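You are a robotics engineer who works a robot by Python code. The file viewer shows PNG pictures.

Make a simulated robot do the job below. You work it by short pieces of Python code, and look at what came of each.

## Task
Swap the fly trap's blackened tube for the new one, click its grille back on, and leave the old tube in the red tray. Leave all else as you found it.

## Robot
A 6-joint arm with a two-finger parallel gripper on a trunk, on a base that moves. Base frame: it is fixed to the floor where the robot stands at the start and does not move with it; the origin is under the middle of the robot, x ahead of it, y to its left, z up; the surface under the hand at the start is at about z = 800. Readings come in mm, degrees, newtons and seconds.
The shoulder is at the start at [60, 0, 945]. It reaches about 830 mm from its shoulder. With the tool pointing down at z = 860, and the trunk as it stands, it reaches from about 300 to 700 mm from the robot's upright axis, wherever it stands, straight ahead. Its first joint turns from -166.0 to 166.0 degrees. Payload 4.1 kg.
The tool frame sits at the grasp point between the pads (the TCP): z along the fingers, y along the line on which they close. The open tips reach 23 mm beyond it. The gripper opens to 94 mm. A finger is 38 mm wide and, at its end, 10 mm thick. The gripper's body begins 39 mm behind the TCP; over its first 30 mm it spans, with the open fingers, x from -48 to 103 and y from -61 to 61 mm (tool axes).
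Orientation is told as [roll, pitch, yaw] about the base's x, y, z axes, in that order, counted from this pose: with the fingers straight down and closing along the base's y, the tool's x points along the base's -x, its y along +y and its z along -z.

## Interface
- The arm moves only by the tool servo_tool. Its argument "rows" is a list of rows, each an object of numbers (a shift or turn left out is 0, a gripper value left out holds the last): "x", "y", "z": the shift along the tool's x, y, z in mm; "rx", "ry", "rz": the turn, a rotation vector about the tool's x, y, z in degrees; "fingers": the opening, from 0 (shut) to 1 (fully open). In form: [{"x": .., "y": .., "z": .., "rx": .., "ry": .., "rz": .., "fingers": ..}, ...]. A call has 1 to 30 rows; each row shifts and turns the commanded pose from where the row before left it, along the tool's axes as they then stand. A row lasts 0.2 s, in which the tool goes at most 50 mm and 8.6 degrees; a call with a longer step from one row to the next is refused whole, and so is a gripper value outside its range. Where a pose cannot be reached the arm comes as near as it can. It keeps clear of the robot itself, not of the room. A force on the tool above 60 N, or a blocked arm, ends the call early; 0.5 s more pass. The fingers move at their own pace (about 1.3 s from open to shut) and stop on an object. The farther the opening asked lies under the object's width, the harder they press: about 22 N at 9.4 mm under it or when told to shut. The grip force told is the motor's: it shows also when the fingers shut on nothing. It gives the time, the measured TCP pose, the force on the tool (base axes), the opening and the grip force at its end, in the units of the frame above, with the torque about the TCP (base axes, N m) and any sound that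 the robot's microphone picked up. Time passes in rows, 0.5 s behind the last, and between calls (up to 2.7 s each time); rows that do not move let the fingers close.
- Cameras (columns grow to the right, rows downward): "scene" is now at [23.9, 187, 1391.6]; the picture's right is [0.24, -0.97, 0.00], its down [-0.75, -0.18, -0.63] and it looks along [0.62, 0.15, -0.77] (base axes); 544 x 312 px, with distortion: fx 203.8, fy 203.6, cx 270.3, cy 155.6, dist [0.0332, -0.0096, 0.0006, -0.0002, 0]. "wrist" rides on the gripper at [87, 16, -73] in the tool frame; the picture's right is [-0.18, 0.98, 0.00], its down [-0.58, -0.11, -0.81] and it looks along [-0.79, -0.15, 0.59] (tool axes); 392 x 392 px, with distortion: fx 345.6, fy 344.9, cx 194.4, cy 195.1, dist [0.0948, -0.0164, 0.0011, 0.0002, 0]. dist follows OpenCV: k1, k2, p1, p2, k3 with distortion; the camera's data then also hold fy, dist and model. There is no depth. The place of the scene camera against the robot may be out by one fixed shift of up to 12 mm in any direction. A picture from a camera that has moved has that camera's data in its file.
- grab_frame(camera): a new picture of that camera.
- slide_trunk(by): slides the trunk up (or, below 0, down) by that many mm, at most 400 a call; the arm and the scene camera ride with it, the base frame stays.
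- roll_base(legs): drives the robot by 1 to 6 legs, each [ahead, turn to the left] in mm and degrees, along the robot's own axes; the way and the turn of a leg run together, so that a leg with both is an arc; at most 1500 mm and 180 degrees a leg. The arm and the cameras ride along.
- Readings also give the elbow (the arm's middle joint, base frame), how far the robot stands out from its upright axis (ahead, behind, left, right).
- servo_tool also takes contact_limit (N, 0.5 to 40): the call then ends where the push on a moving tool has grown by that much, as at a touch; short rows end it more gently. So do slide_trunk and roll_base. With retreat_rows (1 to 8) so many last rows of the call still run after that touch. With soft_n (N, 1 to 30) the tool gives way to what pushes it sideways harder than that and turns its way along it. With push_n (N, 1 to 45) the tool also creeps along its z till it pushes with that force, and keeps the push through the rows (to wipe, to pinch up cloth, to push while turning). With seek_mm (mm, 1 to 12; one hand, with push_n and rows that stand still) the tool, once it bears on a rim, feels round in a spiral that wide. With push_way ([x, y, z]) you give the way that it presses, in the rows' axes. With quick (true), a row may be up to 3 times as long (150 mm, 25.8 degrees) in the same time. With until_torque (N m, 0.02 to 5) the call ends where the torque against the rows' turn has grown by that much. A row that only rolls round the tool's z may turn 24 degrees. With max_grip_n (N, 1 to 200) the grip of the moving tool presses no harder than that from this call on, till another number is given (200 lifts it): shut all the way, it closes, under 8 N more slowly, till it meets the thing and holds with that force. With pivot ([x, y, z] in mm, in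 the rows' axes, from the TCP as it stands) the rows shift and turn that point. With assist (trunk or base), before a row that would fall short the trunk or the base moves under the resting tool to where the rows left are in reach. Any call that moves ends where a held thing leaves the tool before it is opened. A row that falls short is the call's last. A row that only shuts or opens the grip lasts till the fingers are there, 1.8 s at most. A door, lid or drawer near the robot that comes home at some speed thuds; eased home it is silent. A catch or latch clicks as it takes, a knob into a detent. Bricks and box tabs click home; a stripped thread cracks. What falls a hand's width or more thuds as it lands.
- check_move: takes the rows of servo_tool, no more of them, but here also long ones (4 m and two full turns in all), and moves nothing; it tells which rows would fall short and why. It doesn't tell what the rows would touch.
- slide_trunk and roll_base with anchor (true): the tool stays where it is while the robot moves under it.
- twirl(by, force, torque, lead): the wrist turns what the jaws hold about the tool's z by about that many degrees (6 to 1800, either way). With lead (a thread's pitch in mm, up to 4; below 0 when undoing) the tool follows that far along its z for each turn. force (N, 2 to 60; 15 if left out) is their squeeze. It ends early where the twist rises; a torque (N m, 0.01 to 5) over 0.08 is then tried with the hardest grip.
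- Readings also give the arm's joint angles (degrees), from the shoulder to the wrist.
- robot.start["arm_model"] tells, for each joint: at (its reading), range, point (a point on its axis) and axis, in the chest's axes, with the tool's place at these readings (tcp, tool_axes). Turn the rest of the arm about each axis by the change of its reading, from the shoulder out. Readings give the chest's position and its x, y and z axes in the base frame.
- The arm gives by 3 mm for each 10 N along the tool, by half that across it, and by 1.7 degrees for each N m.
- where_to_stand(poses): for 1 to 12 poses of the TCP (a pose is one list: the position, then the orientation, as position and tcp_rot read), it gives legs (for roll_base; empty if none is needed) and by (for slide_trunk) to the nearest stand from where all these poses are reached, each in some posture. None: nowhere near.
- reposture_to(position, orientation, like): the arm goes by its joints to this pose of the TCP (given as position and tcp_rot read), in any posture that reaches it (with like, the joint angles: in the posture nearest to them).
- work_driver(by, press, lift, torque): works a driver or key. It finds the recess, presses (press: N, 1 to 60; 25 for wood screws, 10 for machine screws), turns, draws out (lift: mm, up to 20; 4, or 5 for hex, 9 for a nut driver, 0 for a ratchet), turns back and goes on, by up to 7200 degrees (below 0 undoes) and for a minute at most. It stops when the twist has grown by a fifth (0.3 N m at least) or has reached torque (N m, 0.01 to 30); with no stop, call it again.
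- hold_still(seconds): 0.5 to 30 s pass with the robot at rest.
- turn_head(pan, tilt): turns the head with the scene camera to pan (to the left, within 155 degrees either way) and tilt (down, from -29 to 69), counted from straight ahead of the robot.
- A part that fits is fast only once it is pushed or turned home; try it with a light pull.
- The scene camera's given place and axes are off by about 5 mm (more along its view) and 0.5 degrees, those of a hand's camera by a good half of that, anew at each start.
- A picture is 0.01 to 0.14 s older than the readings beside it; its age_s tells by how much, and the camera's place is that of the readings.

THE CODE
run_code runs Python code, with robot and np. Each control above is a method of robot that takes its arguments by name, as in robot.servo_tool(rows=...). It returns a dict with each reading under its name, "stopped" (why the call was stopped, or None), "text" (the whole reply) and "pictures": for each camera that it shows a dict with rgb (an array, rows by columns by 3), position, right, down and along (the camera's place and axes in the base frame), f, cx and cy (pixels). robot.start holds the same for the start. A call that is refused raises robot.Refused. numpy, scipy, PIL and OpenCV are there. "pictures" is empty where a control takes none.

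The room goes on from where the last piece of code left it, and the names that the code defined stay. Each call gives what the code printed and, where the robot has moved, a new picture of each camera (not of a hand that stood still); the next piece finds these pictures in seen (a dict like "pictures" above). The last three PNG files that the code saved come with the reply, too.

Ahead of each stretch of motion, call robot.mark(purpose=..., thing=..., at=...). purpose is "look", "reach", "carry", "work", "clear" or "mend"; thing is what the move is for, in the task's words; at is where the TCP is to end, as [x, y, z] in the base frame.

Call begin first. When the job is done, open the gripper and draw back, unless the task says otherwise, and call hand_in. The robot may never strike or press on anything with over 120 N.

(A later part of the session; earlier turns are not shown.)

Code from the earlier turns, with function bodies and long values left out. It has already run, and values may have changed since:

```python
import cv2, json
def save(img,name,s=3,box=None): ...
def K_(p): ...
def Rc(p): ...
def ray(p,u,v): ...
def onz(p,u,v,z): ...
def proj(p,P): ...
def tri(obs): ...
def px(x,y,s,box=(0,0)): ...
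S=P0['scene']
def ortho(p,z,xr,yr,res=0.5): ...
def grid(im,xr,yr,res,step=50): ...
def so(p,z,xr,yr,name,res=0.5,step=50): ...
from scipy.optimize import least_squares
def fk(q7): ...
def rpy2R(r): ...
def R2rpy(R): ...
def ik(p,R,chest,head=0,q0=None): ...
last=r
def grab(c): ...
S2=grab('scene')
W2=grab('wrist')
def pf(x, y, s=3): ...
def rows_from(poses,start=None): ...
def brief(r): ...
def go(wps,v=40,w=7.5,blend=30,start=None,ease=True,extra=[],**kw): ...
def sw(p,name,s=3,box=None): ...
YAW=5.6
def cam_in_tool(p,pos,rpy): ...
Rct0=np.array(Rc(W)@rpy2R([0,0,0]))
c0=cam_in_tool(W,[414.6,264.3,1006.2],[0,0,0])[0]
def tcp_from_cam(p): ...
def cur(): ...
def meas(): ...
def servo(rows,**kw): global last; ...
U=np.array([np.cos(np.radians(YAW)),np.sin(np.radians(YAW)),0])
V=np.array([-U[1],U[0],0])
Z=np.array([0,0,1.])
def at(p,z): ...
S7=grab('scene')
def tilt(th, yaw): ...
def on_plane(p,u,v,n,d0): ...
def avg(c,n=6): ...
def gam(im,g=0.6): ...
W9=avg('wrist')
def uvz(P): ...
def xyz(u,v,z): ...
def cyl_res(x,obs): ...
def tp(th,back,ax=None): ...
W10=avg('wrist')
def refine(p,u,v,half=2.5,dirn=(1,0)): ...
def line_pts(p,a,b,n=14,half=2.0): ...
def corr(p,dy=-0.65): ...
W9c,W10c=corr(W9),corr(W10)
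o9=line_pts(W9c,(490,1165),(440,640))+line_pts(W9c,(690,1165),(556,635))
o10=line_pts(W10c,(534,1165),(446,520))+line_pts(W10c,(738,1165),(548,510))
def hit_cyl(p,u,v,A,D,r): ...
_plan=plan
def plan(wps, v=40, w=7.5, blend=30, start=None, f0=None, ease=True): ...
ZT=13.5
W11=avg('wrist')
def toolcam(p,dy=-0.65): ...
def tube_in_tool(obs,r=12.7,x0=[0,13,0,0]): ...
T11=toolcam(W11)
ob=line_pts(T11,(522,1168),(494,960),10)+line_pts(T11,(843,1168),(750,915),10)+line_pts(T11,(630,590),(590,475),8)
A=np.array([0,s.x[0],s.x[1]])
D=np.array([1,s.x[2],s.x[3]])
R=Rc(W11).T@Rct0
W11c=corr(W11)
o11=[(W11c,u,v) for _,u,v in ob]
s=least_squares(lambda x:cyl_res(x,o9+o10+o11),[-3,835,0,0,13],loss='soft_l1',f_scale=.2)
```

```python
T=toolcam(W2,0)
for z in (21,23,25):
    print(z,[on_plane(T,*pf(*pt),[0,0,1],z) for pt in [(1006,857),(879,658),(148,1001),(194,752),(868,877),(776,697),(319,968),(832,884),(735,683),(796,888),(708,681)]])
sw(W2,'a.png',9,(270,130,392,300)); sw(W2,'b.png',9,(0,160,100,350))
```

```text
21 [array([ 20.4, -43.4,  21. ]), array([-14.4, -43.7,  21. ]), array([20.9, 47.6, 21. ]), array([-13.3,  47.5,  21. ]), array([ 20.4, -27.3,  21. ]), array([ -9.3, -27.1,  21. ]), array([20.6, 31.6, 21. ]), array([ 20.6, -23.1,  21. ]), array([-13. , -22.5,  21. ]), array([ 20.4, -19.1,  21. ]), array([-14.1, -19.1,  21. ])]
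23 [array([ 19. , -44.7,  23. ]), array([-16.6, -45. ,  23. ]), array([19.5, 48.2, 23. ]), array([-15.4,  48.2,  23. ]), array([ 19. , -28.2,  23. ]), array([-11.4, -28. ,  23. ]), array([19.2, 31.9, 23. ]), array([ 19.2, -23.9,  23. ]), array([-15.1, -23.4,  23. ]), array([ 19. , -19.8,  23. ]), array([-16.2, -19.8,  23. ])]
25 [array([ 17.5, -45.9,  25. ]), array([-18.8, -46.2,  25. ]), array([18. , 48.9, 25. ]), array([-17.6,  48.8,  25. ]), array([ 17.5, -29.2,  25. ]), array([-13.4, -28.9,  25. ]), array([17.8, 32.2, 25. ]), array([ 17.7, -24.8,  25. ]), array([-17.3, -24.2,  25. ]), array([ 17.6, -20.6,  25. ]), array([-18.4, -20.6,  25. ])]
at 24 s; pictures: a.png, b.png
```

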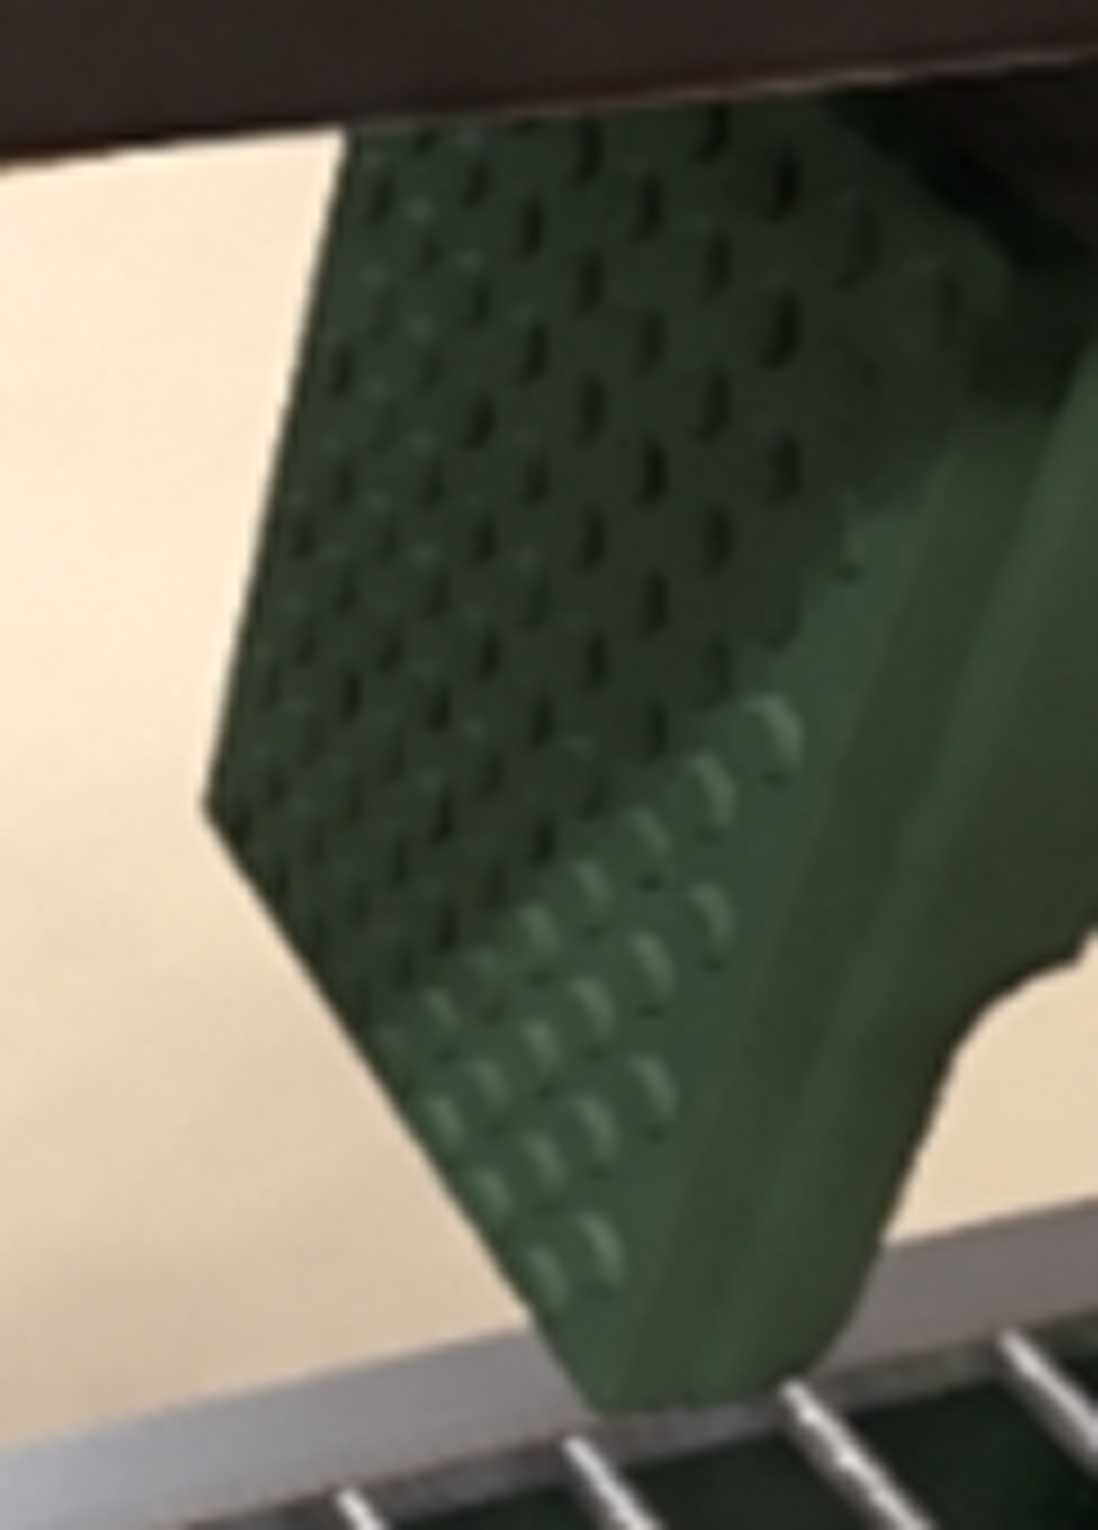

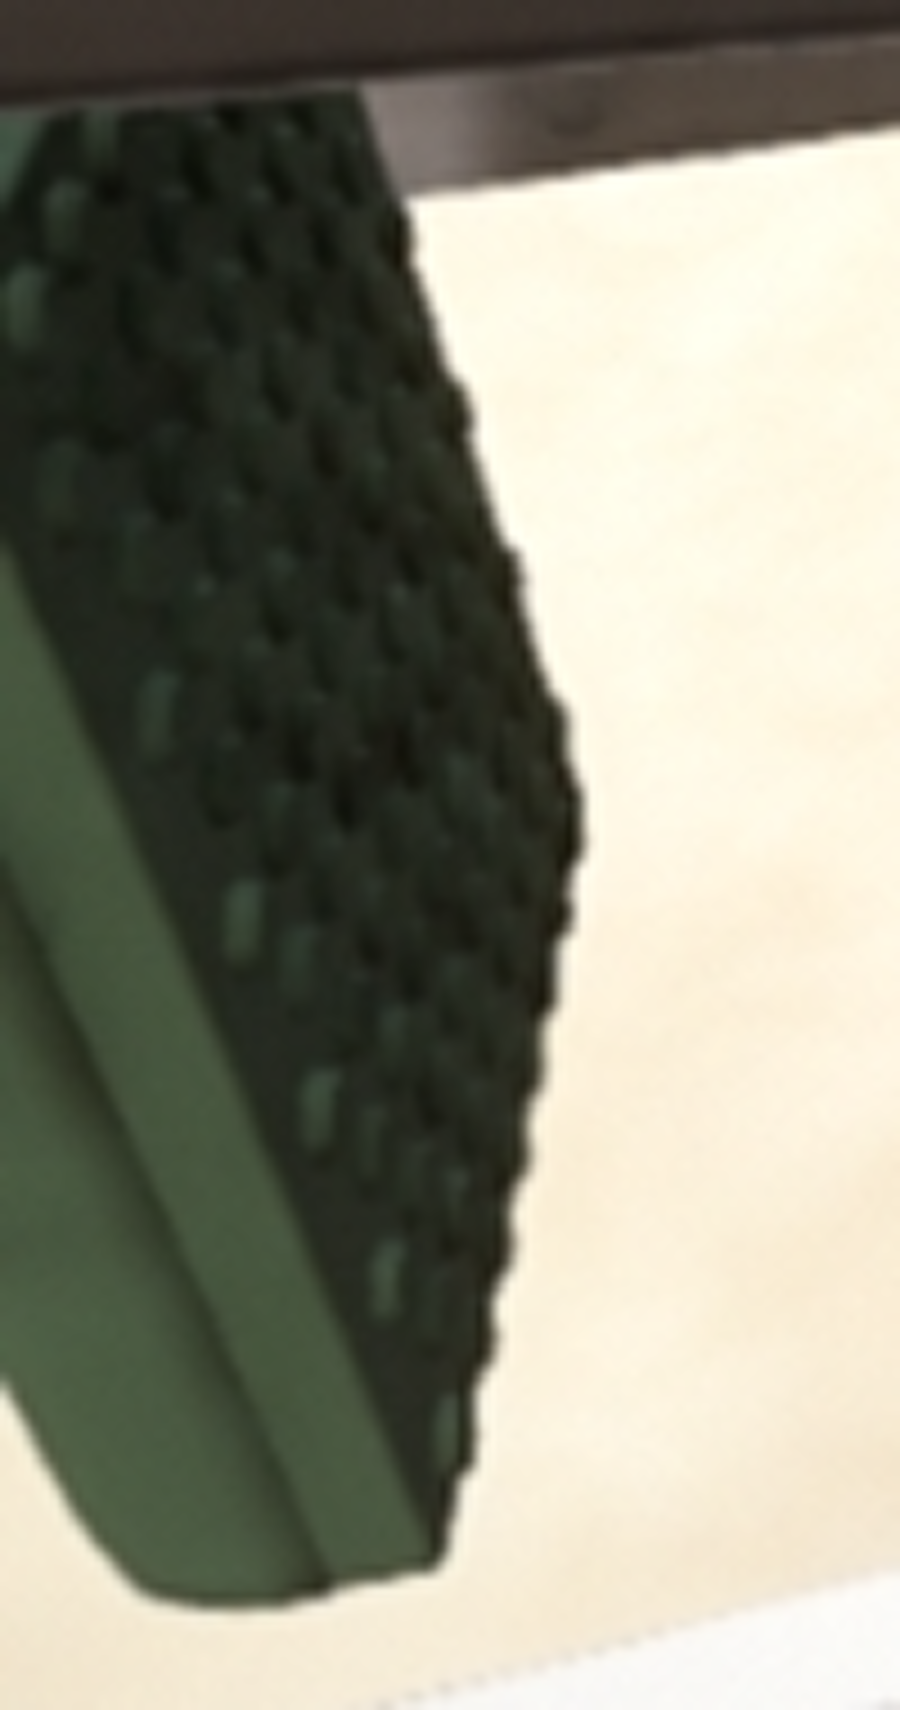

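```python
DC=np.array([0.8,-1.55,-2.3])
def corr(p):
    q=dict(p);R=Rc(p).T@Rct0;q['position']=p['position']+R@DC;return q
def toolcam(p):
    q=dict(p);q.update(position=c0+DC,right=Rct0[0],down=Rct0[1],along=Rct0[2]);return q
AX=xyz(-4.0,-1.5,840.0)
def roll_rows(a,b,step=4.,back=None,ax=None):
    n=int(np.ceil(abs(b-a)/step));return rows_from([(*tp(t,ZT if back is None else back,ax),None) for t in np.linspace(a,b,n+1)[1:]])
def loads():
    F=np.array(last.get('mean force',last['wrist_force']));T=np.array(last['ft_torque']);p,R=meas()
    Ta=T+np.cross(-ZT*R[:,2]/1000,F)
    print('    F uvz',np.round([F@U,F@V,F[2]],1).tolist(),'T about axis uvz',np.round([Ta@U,Ta@V,Ta[2]],3).tolist())
robot.mark(purpose="work",thing="blackened tube",at=tp(30,ZT)[0].tolist())
servo(roll_rows(-30,-12,3.6)+[{},{}],contact_limit=15);loads()
W12=avg('wrist'); sw(W12,'a.png')
```

```text
t 25.6 pos [485.3, 249.5, 853.8] rot [-12.7, 0.2, 95.5] F [2.6, 2.2, 1.9] T [0.09, -0.31, 0.08] open 24.9 grip 16.9 stopped None
    mean force: [2.28, 2.01, 2.08]
    joint angles: [-42.0, 13.4, 0.0, 122.1, -13.4, 35.1, -43.2]
    joints allow a turn about the tool's z of: [210.0, -130.0]
    chest position: [112.3, 0.2, 945.4]
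    cmd [485.4 251.8 853.2] [-12.    0.   95.6]  meas-cmd [-0.1 -2.3  0.6]
    F uvz [2.5, 1.8, 2.1] T about axis uvz [0.036, -0.279, 0.075]
at 26 s; pictures: scene, wrist, a.png
```

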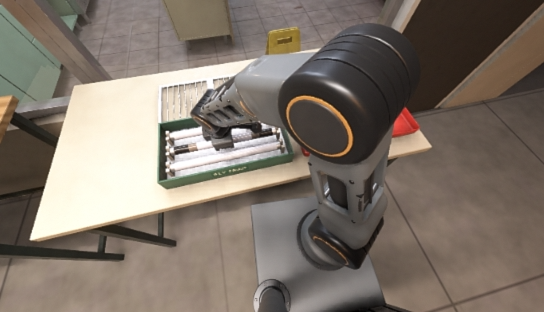

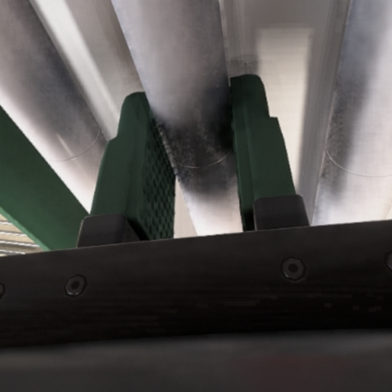

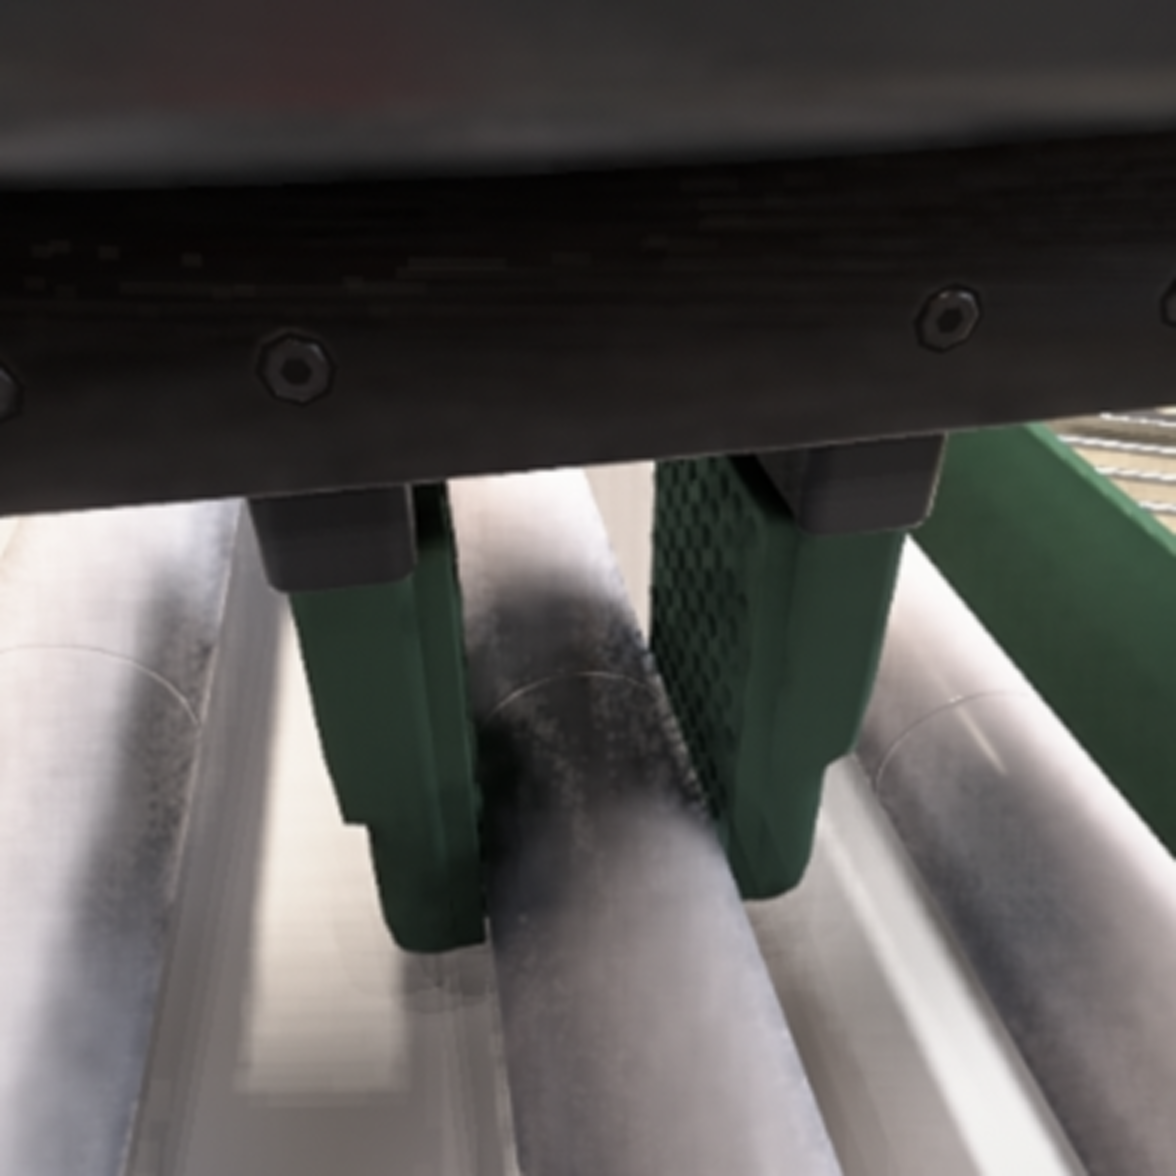

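```python
W12=avg('wrist',24)
def hp(p,sig=4,gain=8):
    g=p['rgb'].astype('f4').mean(2)[::-1,::-1];b=cv2.GaussianBlur(g,(0,0),sig)
    return np.clip(128+gain*(g-b)/(b+30)*130,0,255).astype('u1')
box=(140,150,300,392)
a=np.hstack([hp(p,2.5,10)[box[1]:box[3],box[0]:box[2]] for p in (W11,W12)])
save(a,'a.png',5)
T12=toolcam(W12);T11=toolcam(W11)
for T_,sm in ((T11,(585,659)),(T12,(590,672))):
    ob=line_pts(T_,(522,1168),(494,960),10)+line_pts(T_,(841,1168),(750,915),10)+line_pts(T_,(630,590),(587,475),8)
    s=tube_in_tool(ob);print(np.round(s.x,4).tolist())
    A=np.array([0,s.x[0],s.x[1]]);D=np.array([1,s.x[2],s.x[3]]);print('seam',hit_cyl(T_,*pf(*sm),A,D,12.7))
```

```text
[0.0911, 13.5903, -0.0009, 0.0066]
seam [-0.2 -1.3  1. ]
[-0.0209, 15.8211, 0.0024, -0.0136]
seam [-0.5 -1.9  3.3]
at 26 s; pictures: a.png
```

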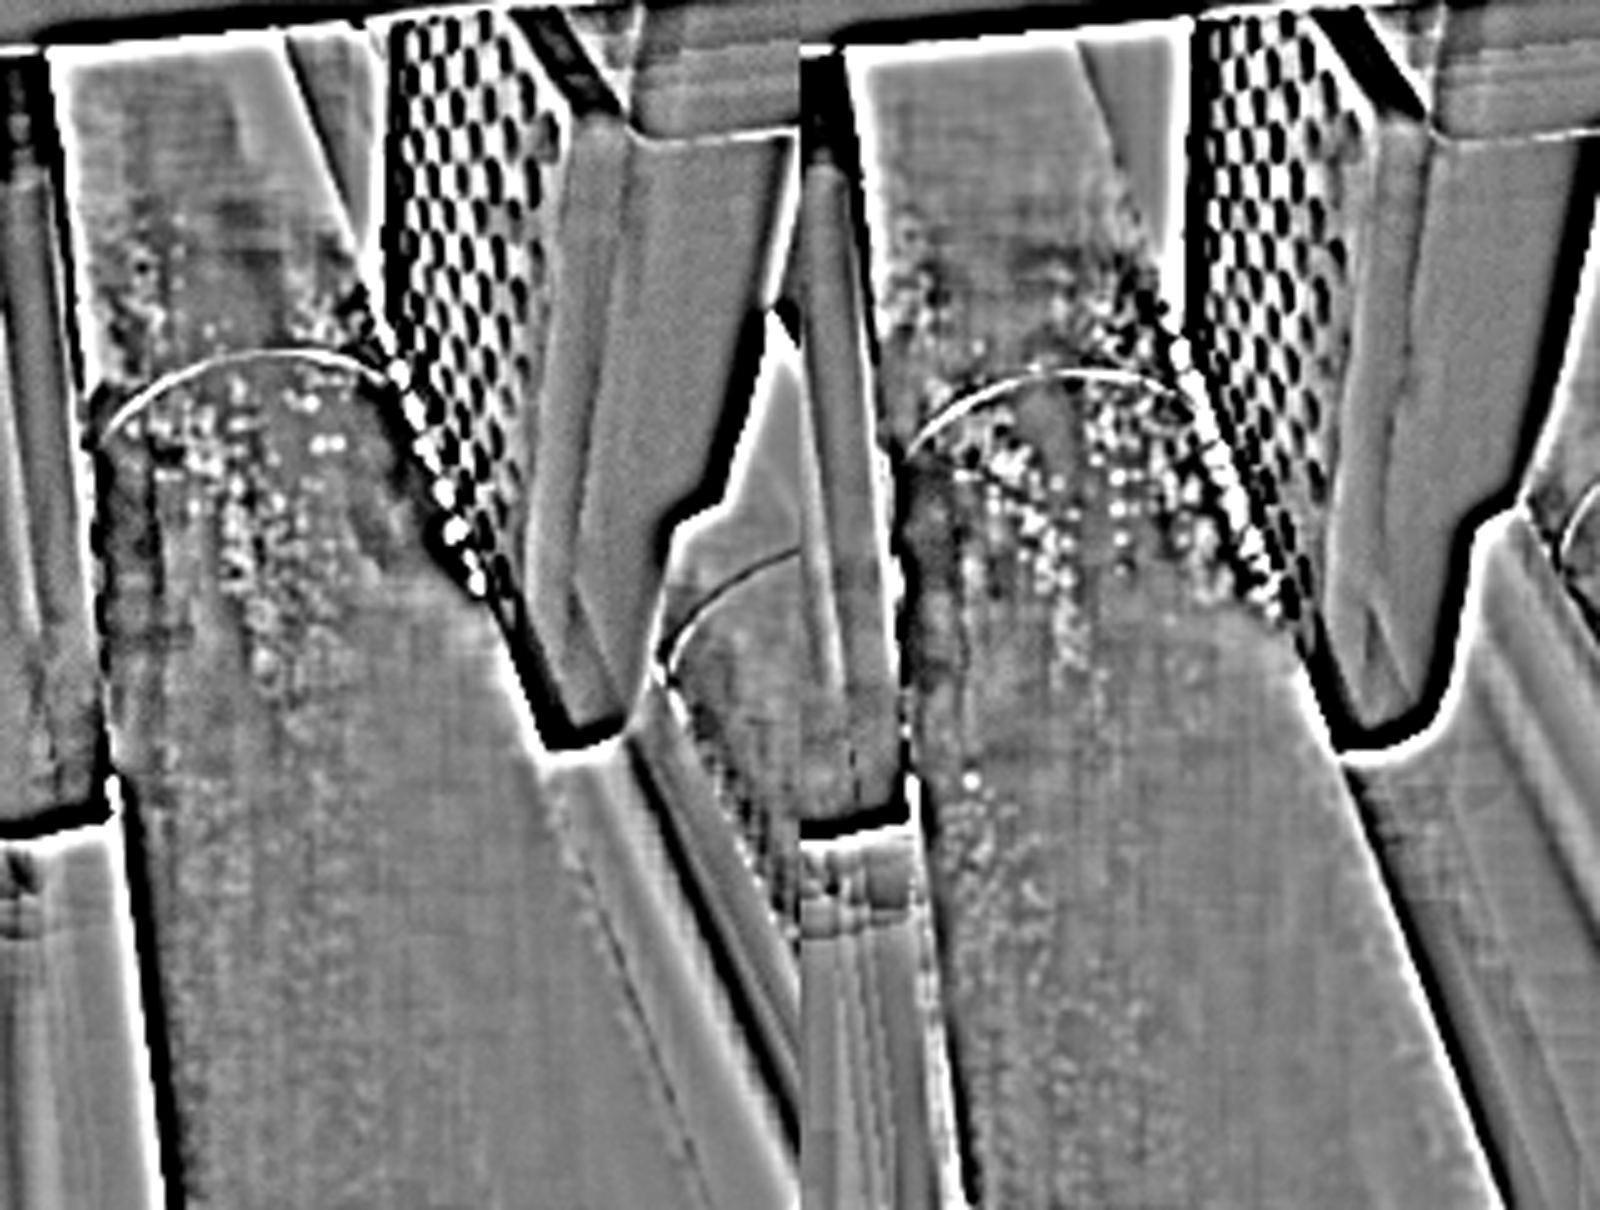

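```python
AX=xyz(-3.8,-1.8,839.4)
servo([dict(fingers=0),{}]+roll_rows(-12,3,3)+[{},{}],contact_limit=15,max_grip_n=200);loads()
W13=avg('wrist'); sw(W13,'a.png')
def intool(p,sm=None):
    T_=toolcam(p)
    ob=line_pts(T_,(522,1168),(494,960),10,3)+line_pts(T_,(841,1168),(750,915),10,3)+line_pts(T_,(630,590),(587,475),8,3)
    s=tube_in_tool(ob);print('tube in tool y,z,slopes',np.round(s.x,3).tolist());return s.x
intool(W13)
```

```text
t 27.6 pos [490.2, 251.1, 854.2] rot [1.9, -0.1, 95.6] F [4.2, 1.3, 4.1] T [0.05, -0.48, 0.01] open 24.8 grip 21.1 stopped None
    mean force: [4.99, 3.17, 3.92]
    joint angles: [-37.8, 18.8, 0.0, 113.1, 1.6, 49.7, -58.9]
    joints allow a turn about the tool's z of: [230.0, -110.0]
    chest position: [112.4, 0.1, 945.5]
    cmd [489.1 251.9 852.9] [ 3.   0.  95.6]  meas-cmd [ 1.1 -0.8  1.3]
    F uvz [5.3, 2.7, 3.9] T about axis uvz [-0.033, -0.413, 0.011]
tube in tool y,z,slopes [0.749, 13.681, -0.015, 0.039]
at 28 s; pictures: scene, wrist, a.png
```

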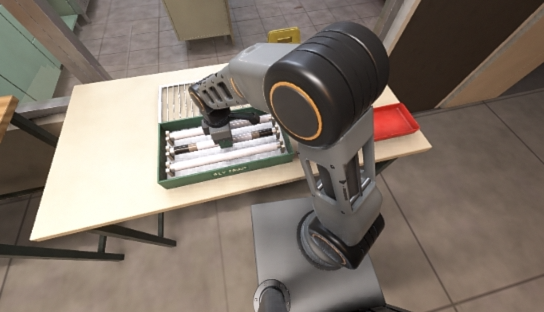

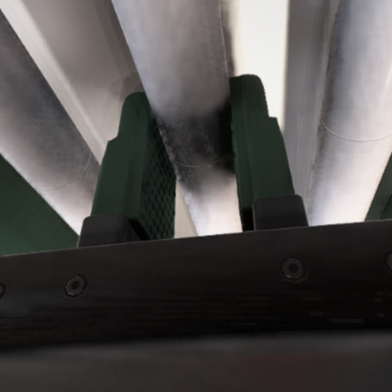

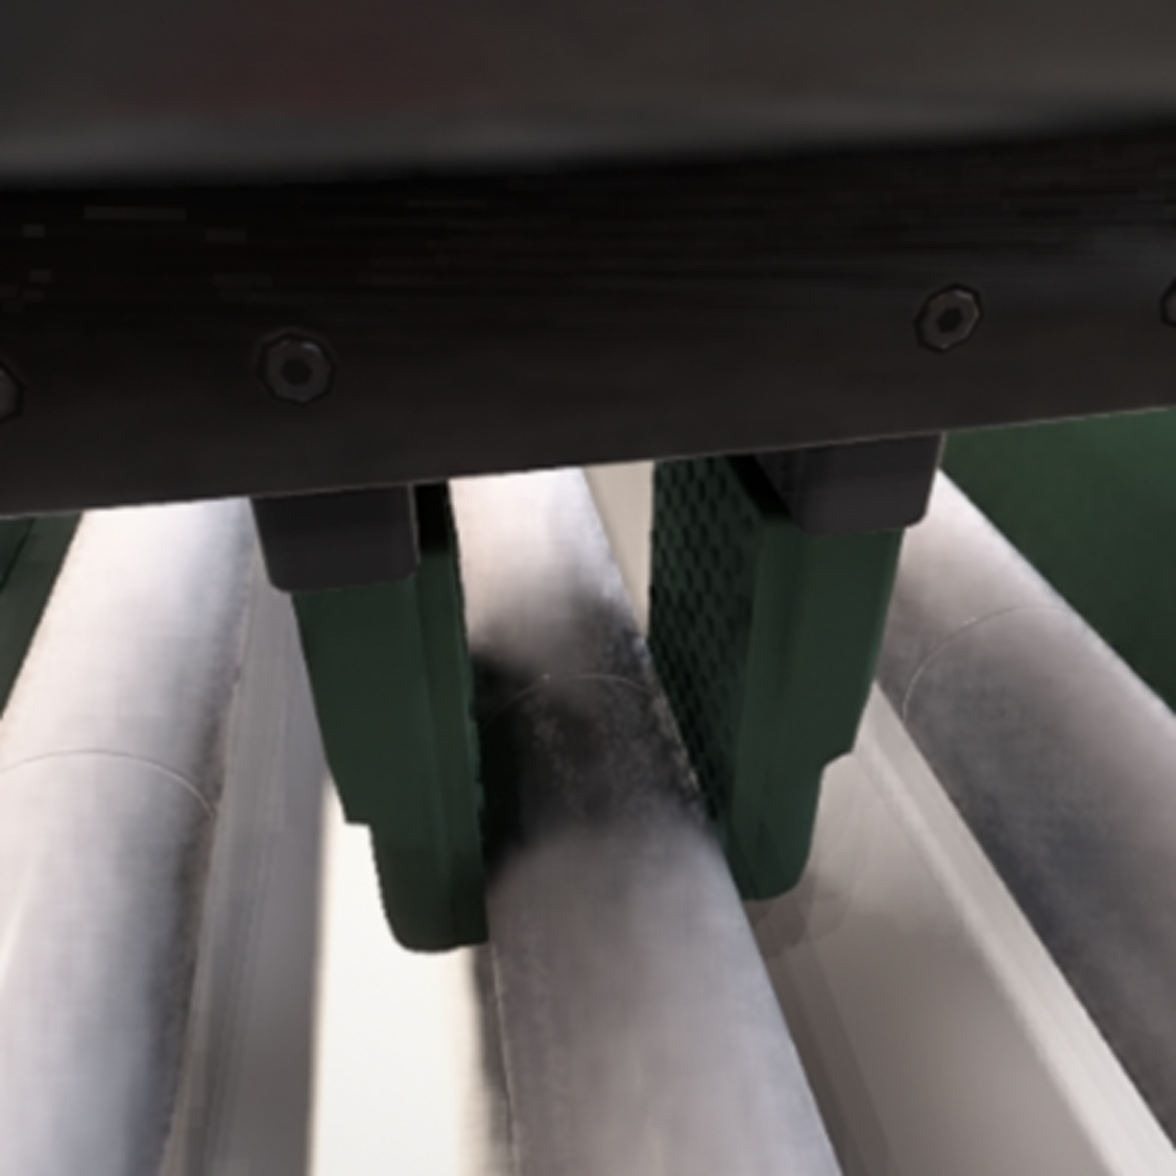

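```python
AX=xyz(-3.2,-1.6,839.5)
robot.mark(purpose="work",thing="blackened tube",at=tp(-30,ZT)[0].tolist())
servo(roll_rows(3,-13,3.2)+[{},{}],contact_limit=15);loads()
W14=avg('wrist'); sw(W14,'a.png')
intool(W14)
```

```text
t 29.2 pos [486.9, 250.6, 852.1] rot [-12.8, 0.0, 95.6] F [5.4, 2.4, -0.7] T [0.09, 0.09, 0.0] open 25.0 grip 21.9 stopped None
    mean force: [6.19, 3.43, -2.1]
    joint angles: [-42.0, 13.6, 0.0, 122.3, -13.5, 34.5, -43.1]
    joints allow a turn about the tool's z of: [210.0, -130.0]
    chest position: [112.7, 0.3, 945.4]
    cmd [485.9 251.8 852.7] [-13.    0.   95.6]  meas-cmd [ 1.  -1.2 -0.6]
    F uvz [6.5, 2.8, -2.1] T about axis uvz [0.061, 0.16, -0.008]
tube in tool y,z,slopes [1.418, 8.839, -0.031, 0.09]
at 29 s; pictures: scene, wrist, a.png
```

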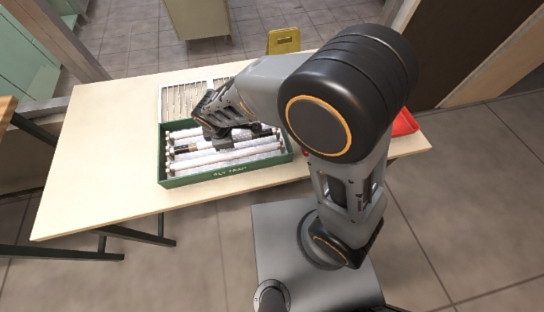

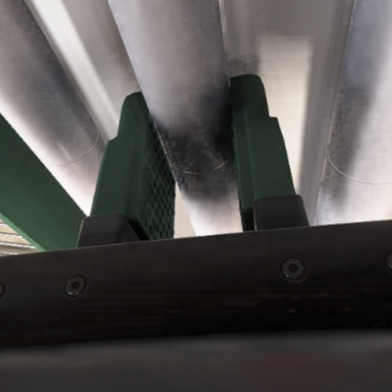

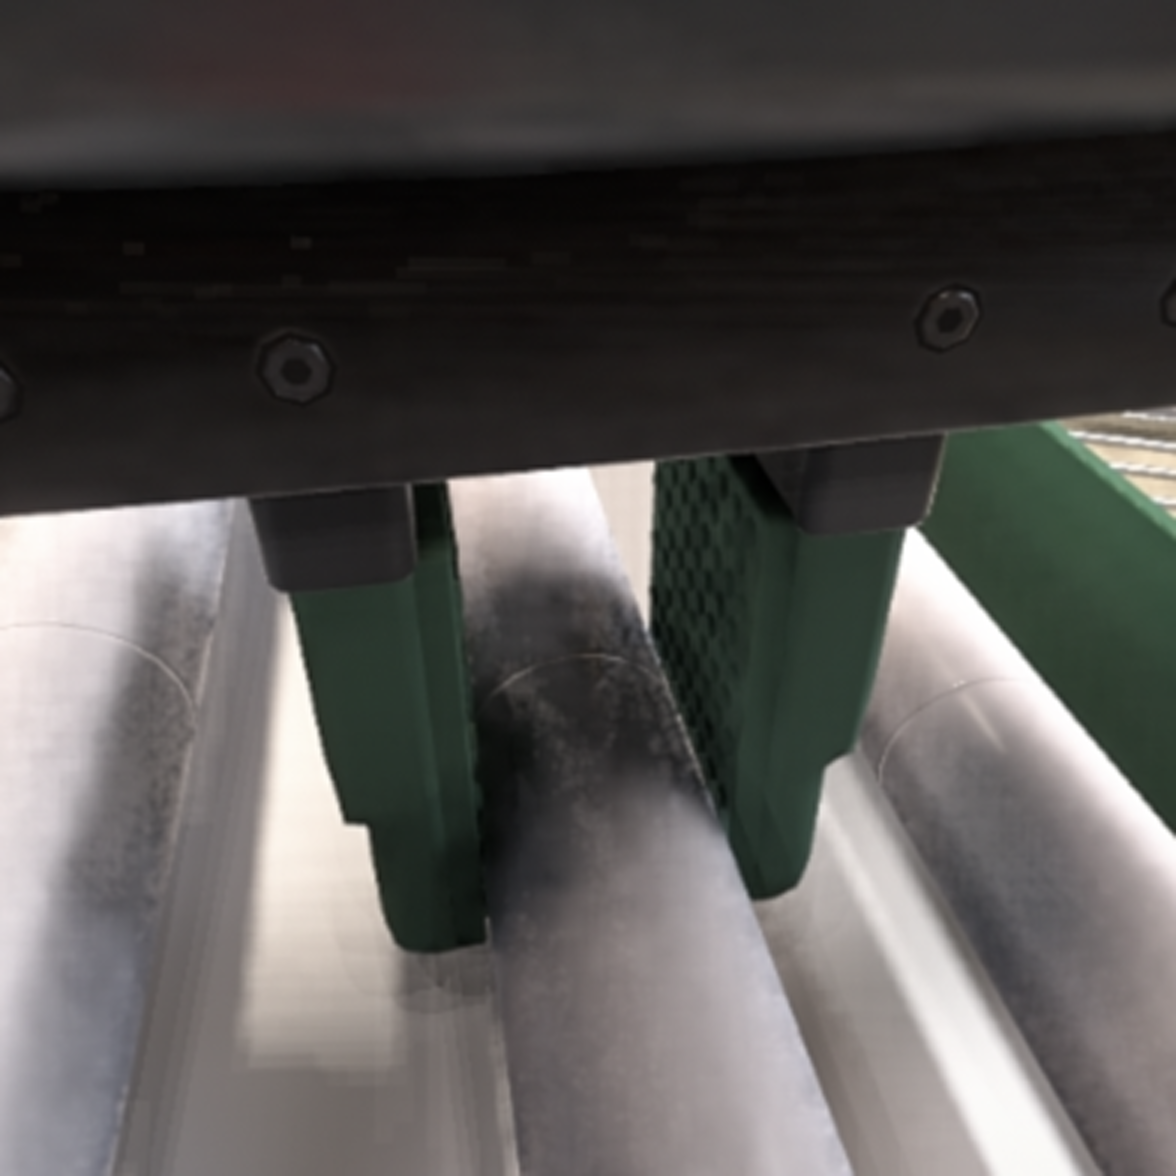

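```python
AX=xyz(-2.6,-1.3,839.3)
servo(roll_rows(-13,-30,3.4)+[{},{},{}],contact_limit=15);loads()
W15=avg('wrist'); sw(W15,'a.png')
print(tcp_from_cam(W14),tcp_from_cam(W15))
box=(140,190,260,260)
a=np.vstack([gam(np.ascontiguousarray(p['rgb'][::-1,::-1]))[box[1]:box[3],box[0]:box[2]] for p in (W11,W12,W13,W14,W15)])
save(a,'b.png',4)
```

```text
t 31.0 pos [484.0, 251.3, 849.7] rot [-29.3, 0.5, 95.3] F [5.4, 3.2, -1.0] T [-0.08, 0.31, 0.07] open 24.6 grip 21.0 stopped None
    mean force: [6.17, 1.98, -0.77]
    joint angles: [-47.4, 10.8, 0.0, 131.0, -52.2, 25.0, -2.4]
    joints allow a turn about the tool's z of: [170.0, -170.0]
    chest position: [113.0, 0.3, 946.2]
    cmd [482.8 251.8 851. ] [-30.    0.   95.6]  meas-cmd [ 1.2 -0.5 -1.3]
    F uvz [6.3, 1.4, -0.8] T about axis uvz [-0.066, 0.386, 0.06]
(array([485.4, 250.1, 852.2]), array([-12.9,   0.1,  95.7])) (array([482.2, 249.5, 850.8]), array([-29.3,   0.5,  95.2]))
at 31 s; pictures: scene, wrist, a.png, b.png
```

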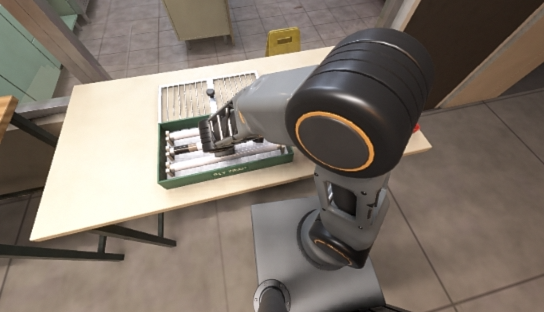

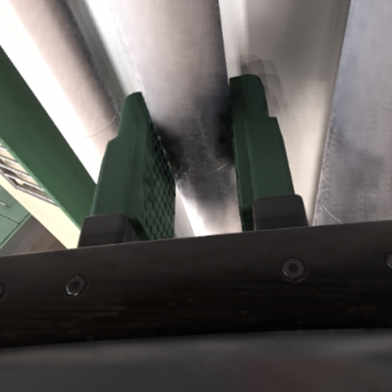

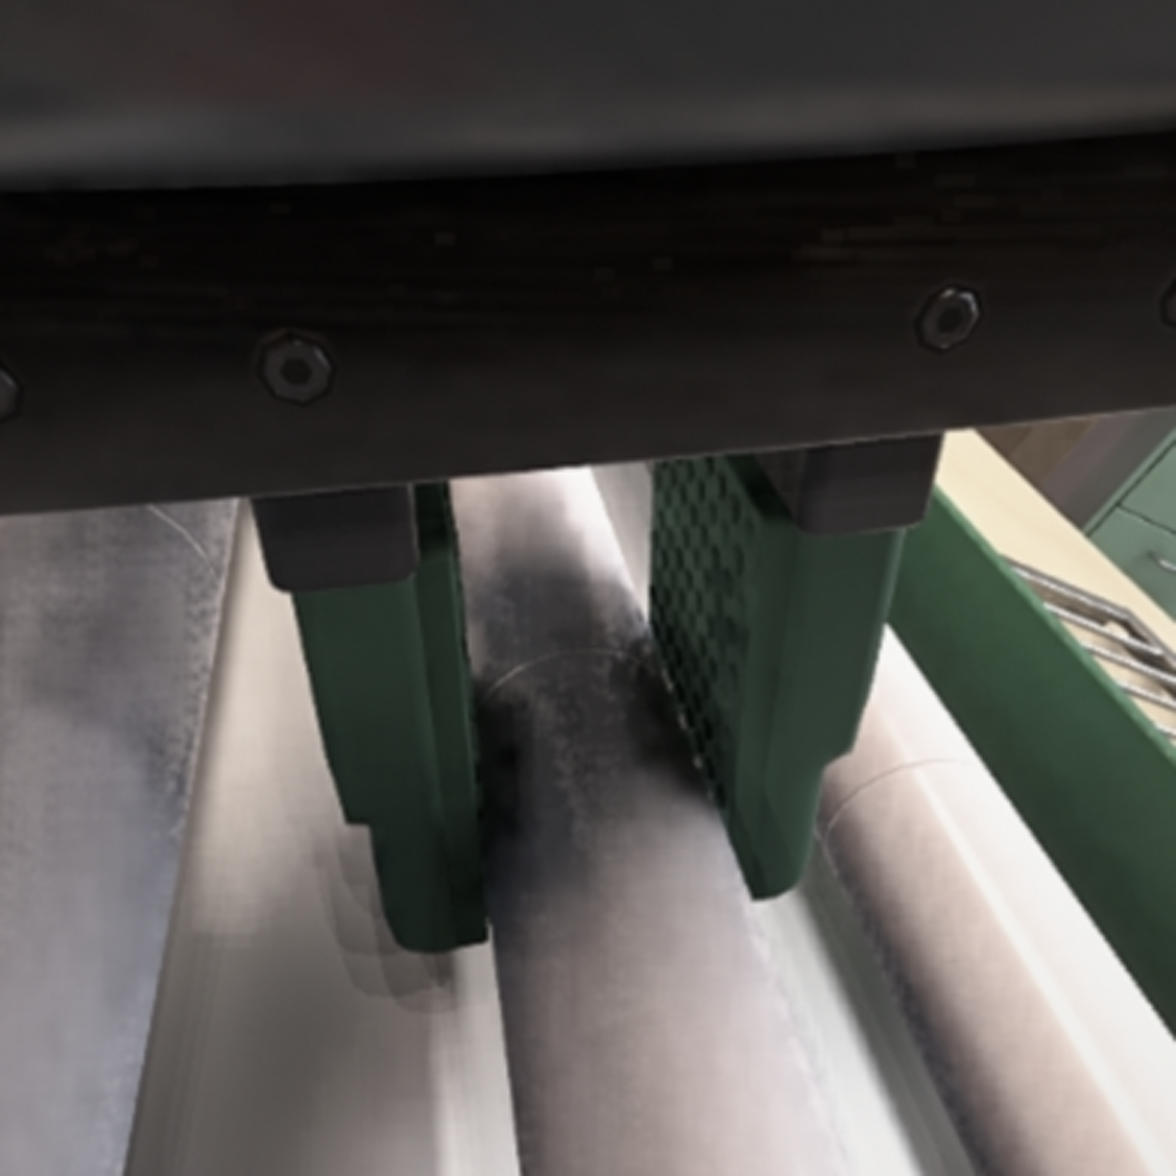

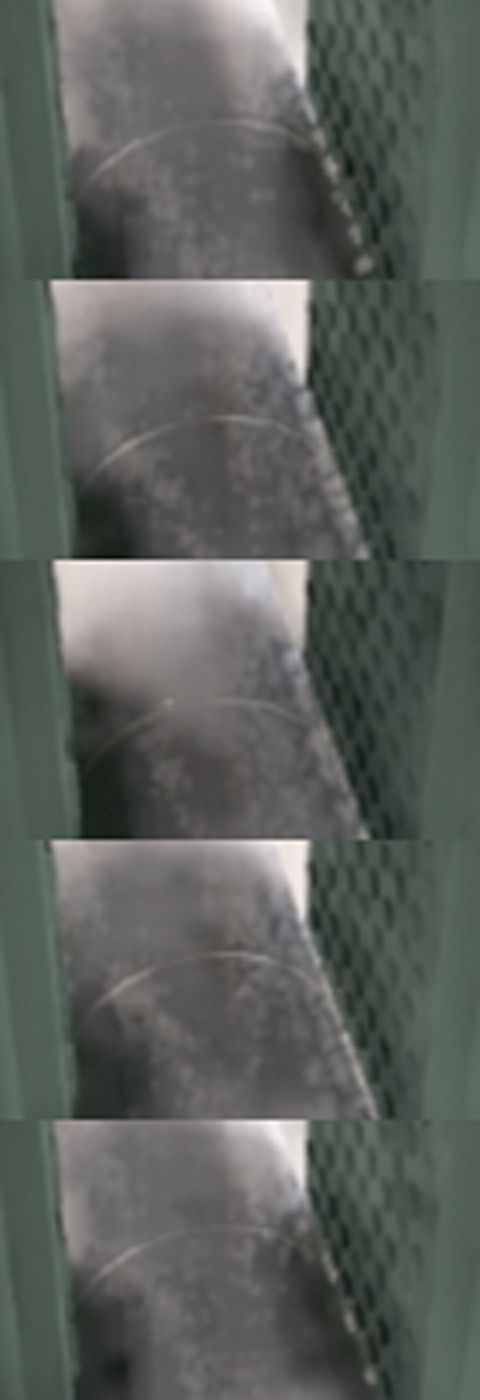

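```python
p,R=cur()
robot.mark(purpose="work",thing="blackened tube",at=(p+20*Z).tolist())
R1=tilt(-29.3,YAW+90)
rows=rows_from([(p+0.6*U+Z*h,R1,None) for h in np.arange(1.5,20,1.5)])
servo(rows+[{},{}],contact_limit=18);loads()
W16=avg('wrist'); sw(W16,'a.png'); S16=avg('scene');save(S16['rgb'],'b.png',7,(130,70,330,220))
```

```text
t 34.2 pos [481.7, 250.2, 870.0] rot [-29.4, -0.1, 95.3] F [0.1, 1.3, -0.3] T [-0.01, -0.02, 0.01] open 24.6 grip 21.0 stopped None
    mean force: [-0.22, 0.23, -0.35]
    joint angles: [-47.4, 7.6, 0.0, 130.4, -46.5, 27.0, -8.7]
    joints allow a turn about the tool's z of: [180.0, -160.0]
    chest position: [112.5, 0.1, 946.2]
    heard: pop
    cmd [483.4 251.9 870.5] [-29.3   0.   95.6]  meas-cmd [-1.7 -1.7 -0.5]
    F uvz [-0.2, 0.3, -0.4] T about axis uvz [-0.015, -0.024, 0.008]
at 34 s; pictures: scene, wrist, a.png, b.png
```

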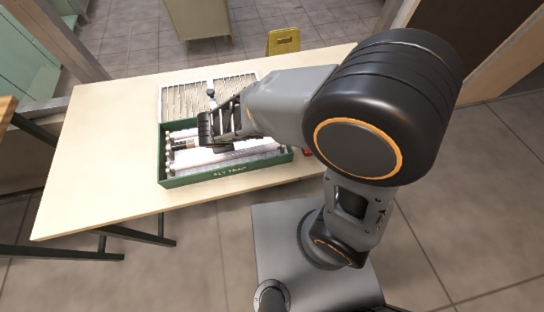

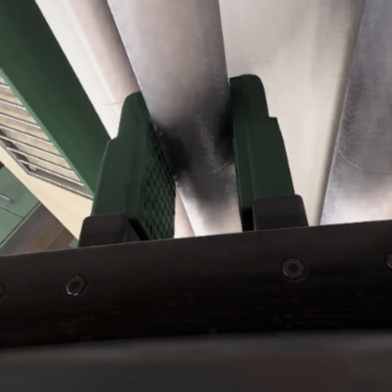

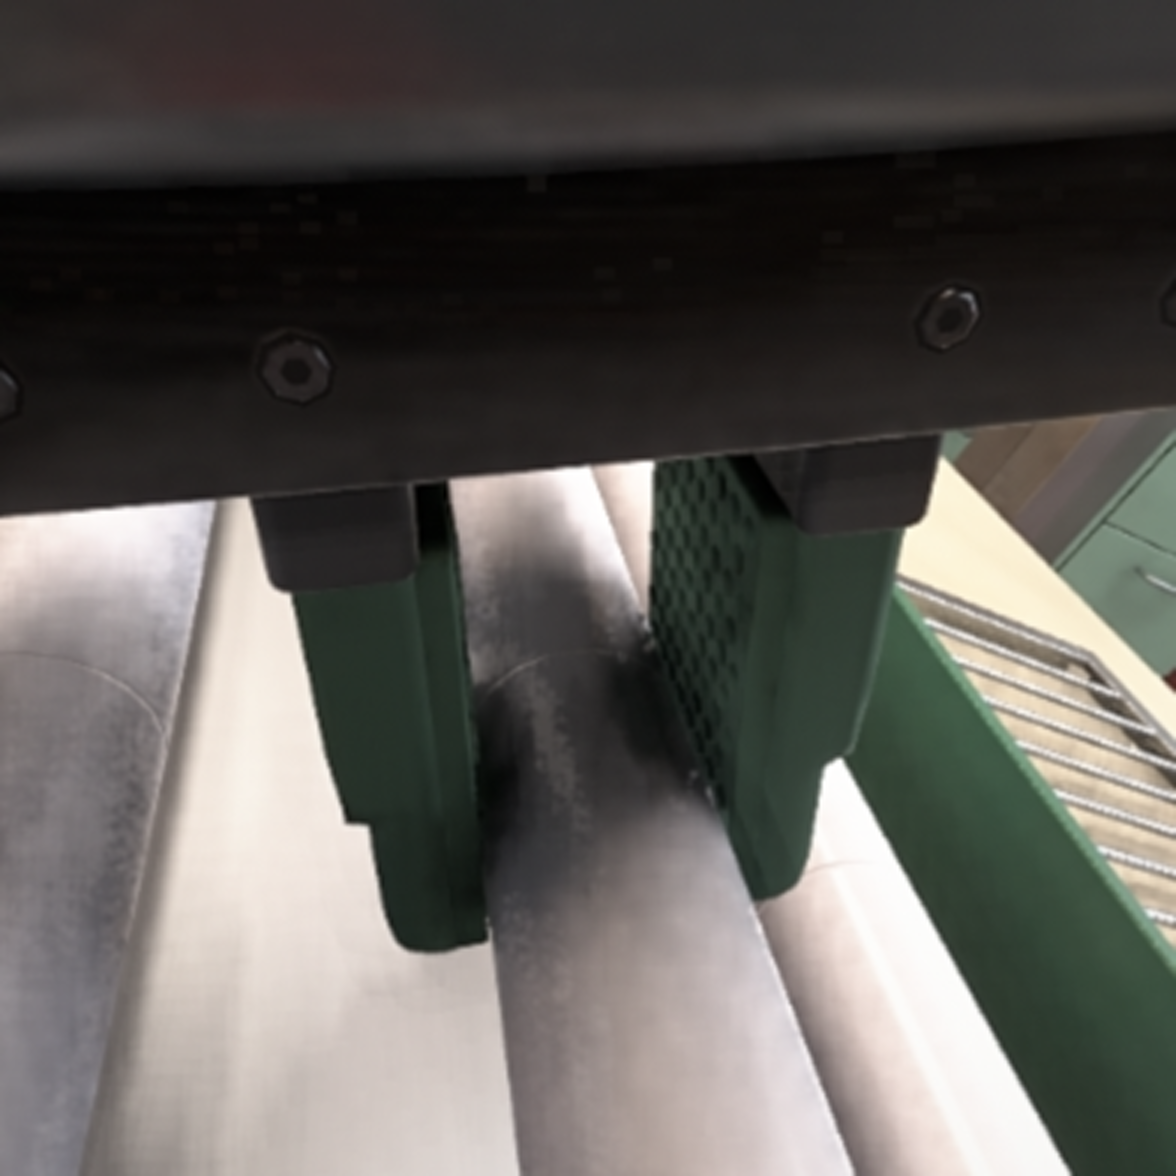

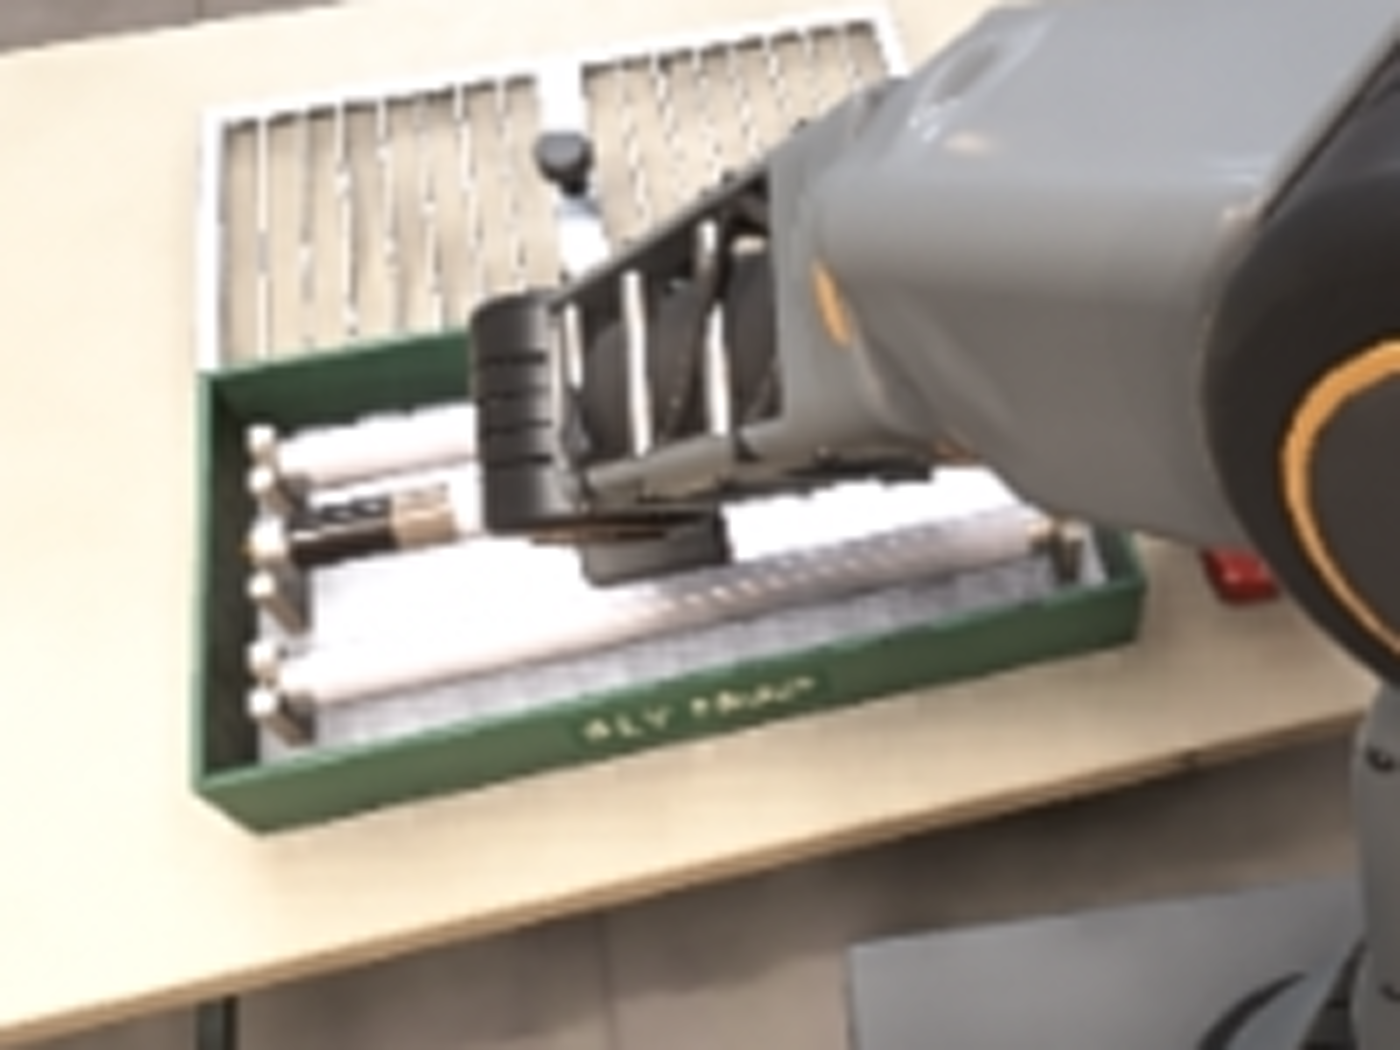

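```python
so(S7,826,(380,600),(-420,60),'a.png',0.35)
so(S2,826,(380,600),(-420,60),'b.png',0.35)
so(S,826,(380,600),(-420,60),'c.png',0.35)
for z in (820,826,832):
    print(z,'rim',[uvz(onz(S7,*px(x,y,9,(270,50)),z)) for x,y in [(1190,470),(1358,700),(330,652),(505,905)]],[uvz(onz(S2,*px(x,y,3),z)) for x,y in [(886,390),(913,462)]])
print('floor',[uvz(onz(S7,*px(x,y,9,(270,50)),803)) for x,y in [(1145,522),(1280,725),(1300,748),(520,922),(360,682)]],[uvz(onz(S2,*px(x,y,3),800)) for x,y in [(922,469)]])
print('trap bottom',[uvz(onz(S2,*px(x,y,3),800)) for x,y in [(499,568),(877,484)]])
```

```text
820 rim [array([  13.5, -635. ,  820. ]), array([-101. , -635.4,  820. ]), array([   9.1, -279.2,  820. ]), array([-109.5, -303.7,  820. ])] [array([ -11.1, -233.3,  820. ]), array([-104.5, -234.1,  820. ])]
826 rim [array([   9.3, -628.8,  826. ]), array([-103.9, -629.2,  826. ]), array([   4.9, -276.8,  826. ]), array([-112.4, -301.1,  826. ])] [array([ -15. , -231.4,  826. ]), array([-107.4, -232.3,  826. ])]
832 rim [array([   5.1, -622.6,  832. ]), array([-106.9, -623. ,  832. ]), array([   0.8, -274.5,  832. ]), array([-115.3, -298.5,  832. ])] [array([ -18.9, -229.5,  832. ]), array([-110.3, -230.4,  832. ])]
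floor [array([   5. , -621.2,  803. ]), array([ -96. , -618.9,  803. ]), array([-107. , -620.3,  803. ]), array([-109.2, -313.8,  803. ]), array([   4.5, -292.5,  803. ])] [array([-105.1, -247. ,  800. ])]
trap bottom [array([-112.2,  188.6,  800. ]), array([-111.1, -195.4,  800. ])]
at 34 s; pictures: a.png, b.png, c.png
```

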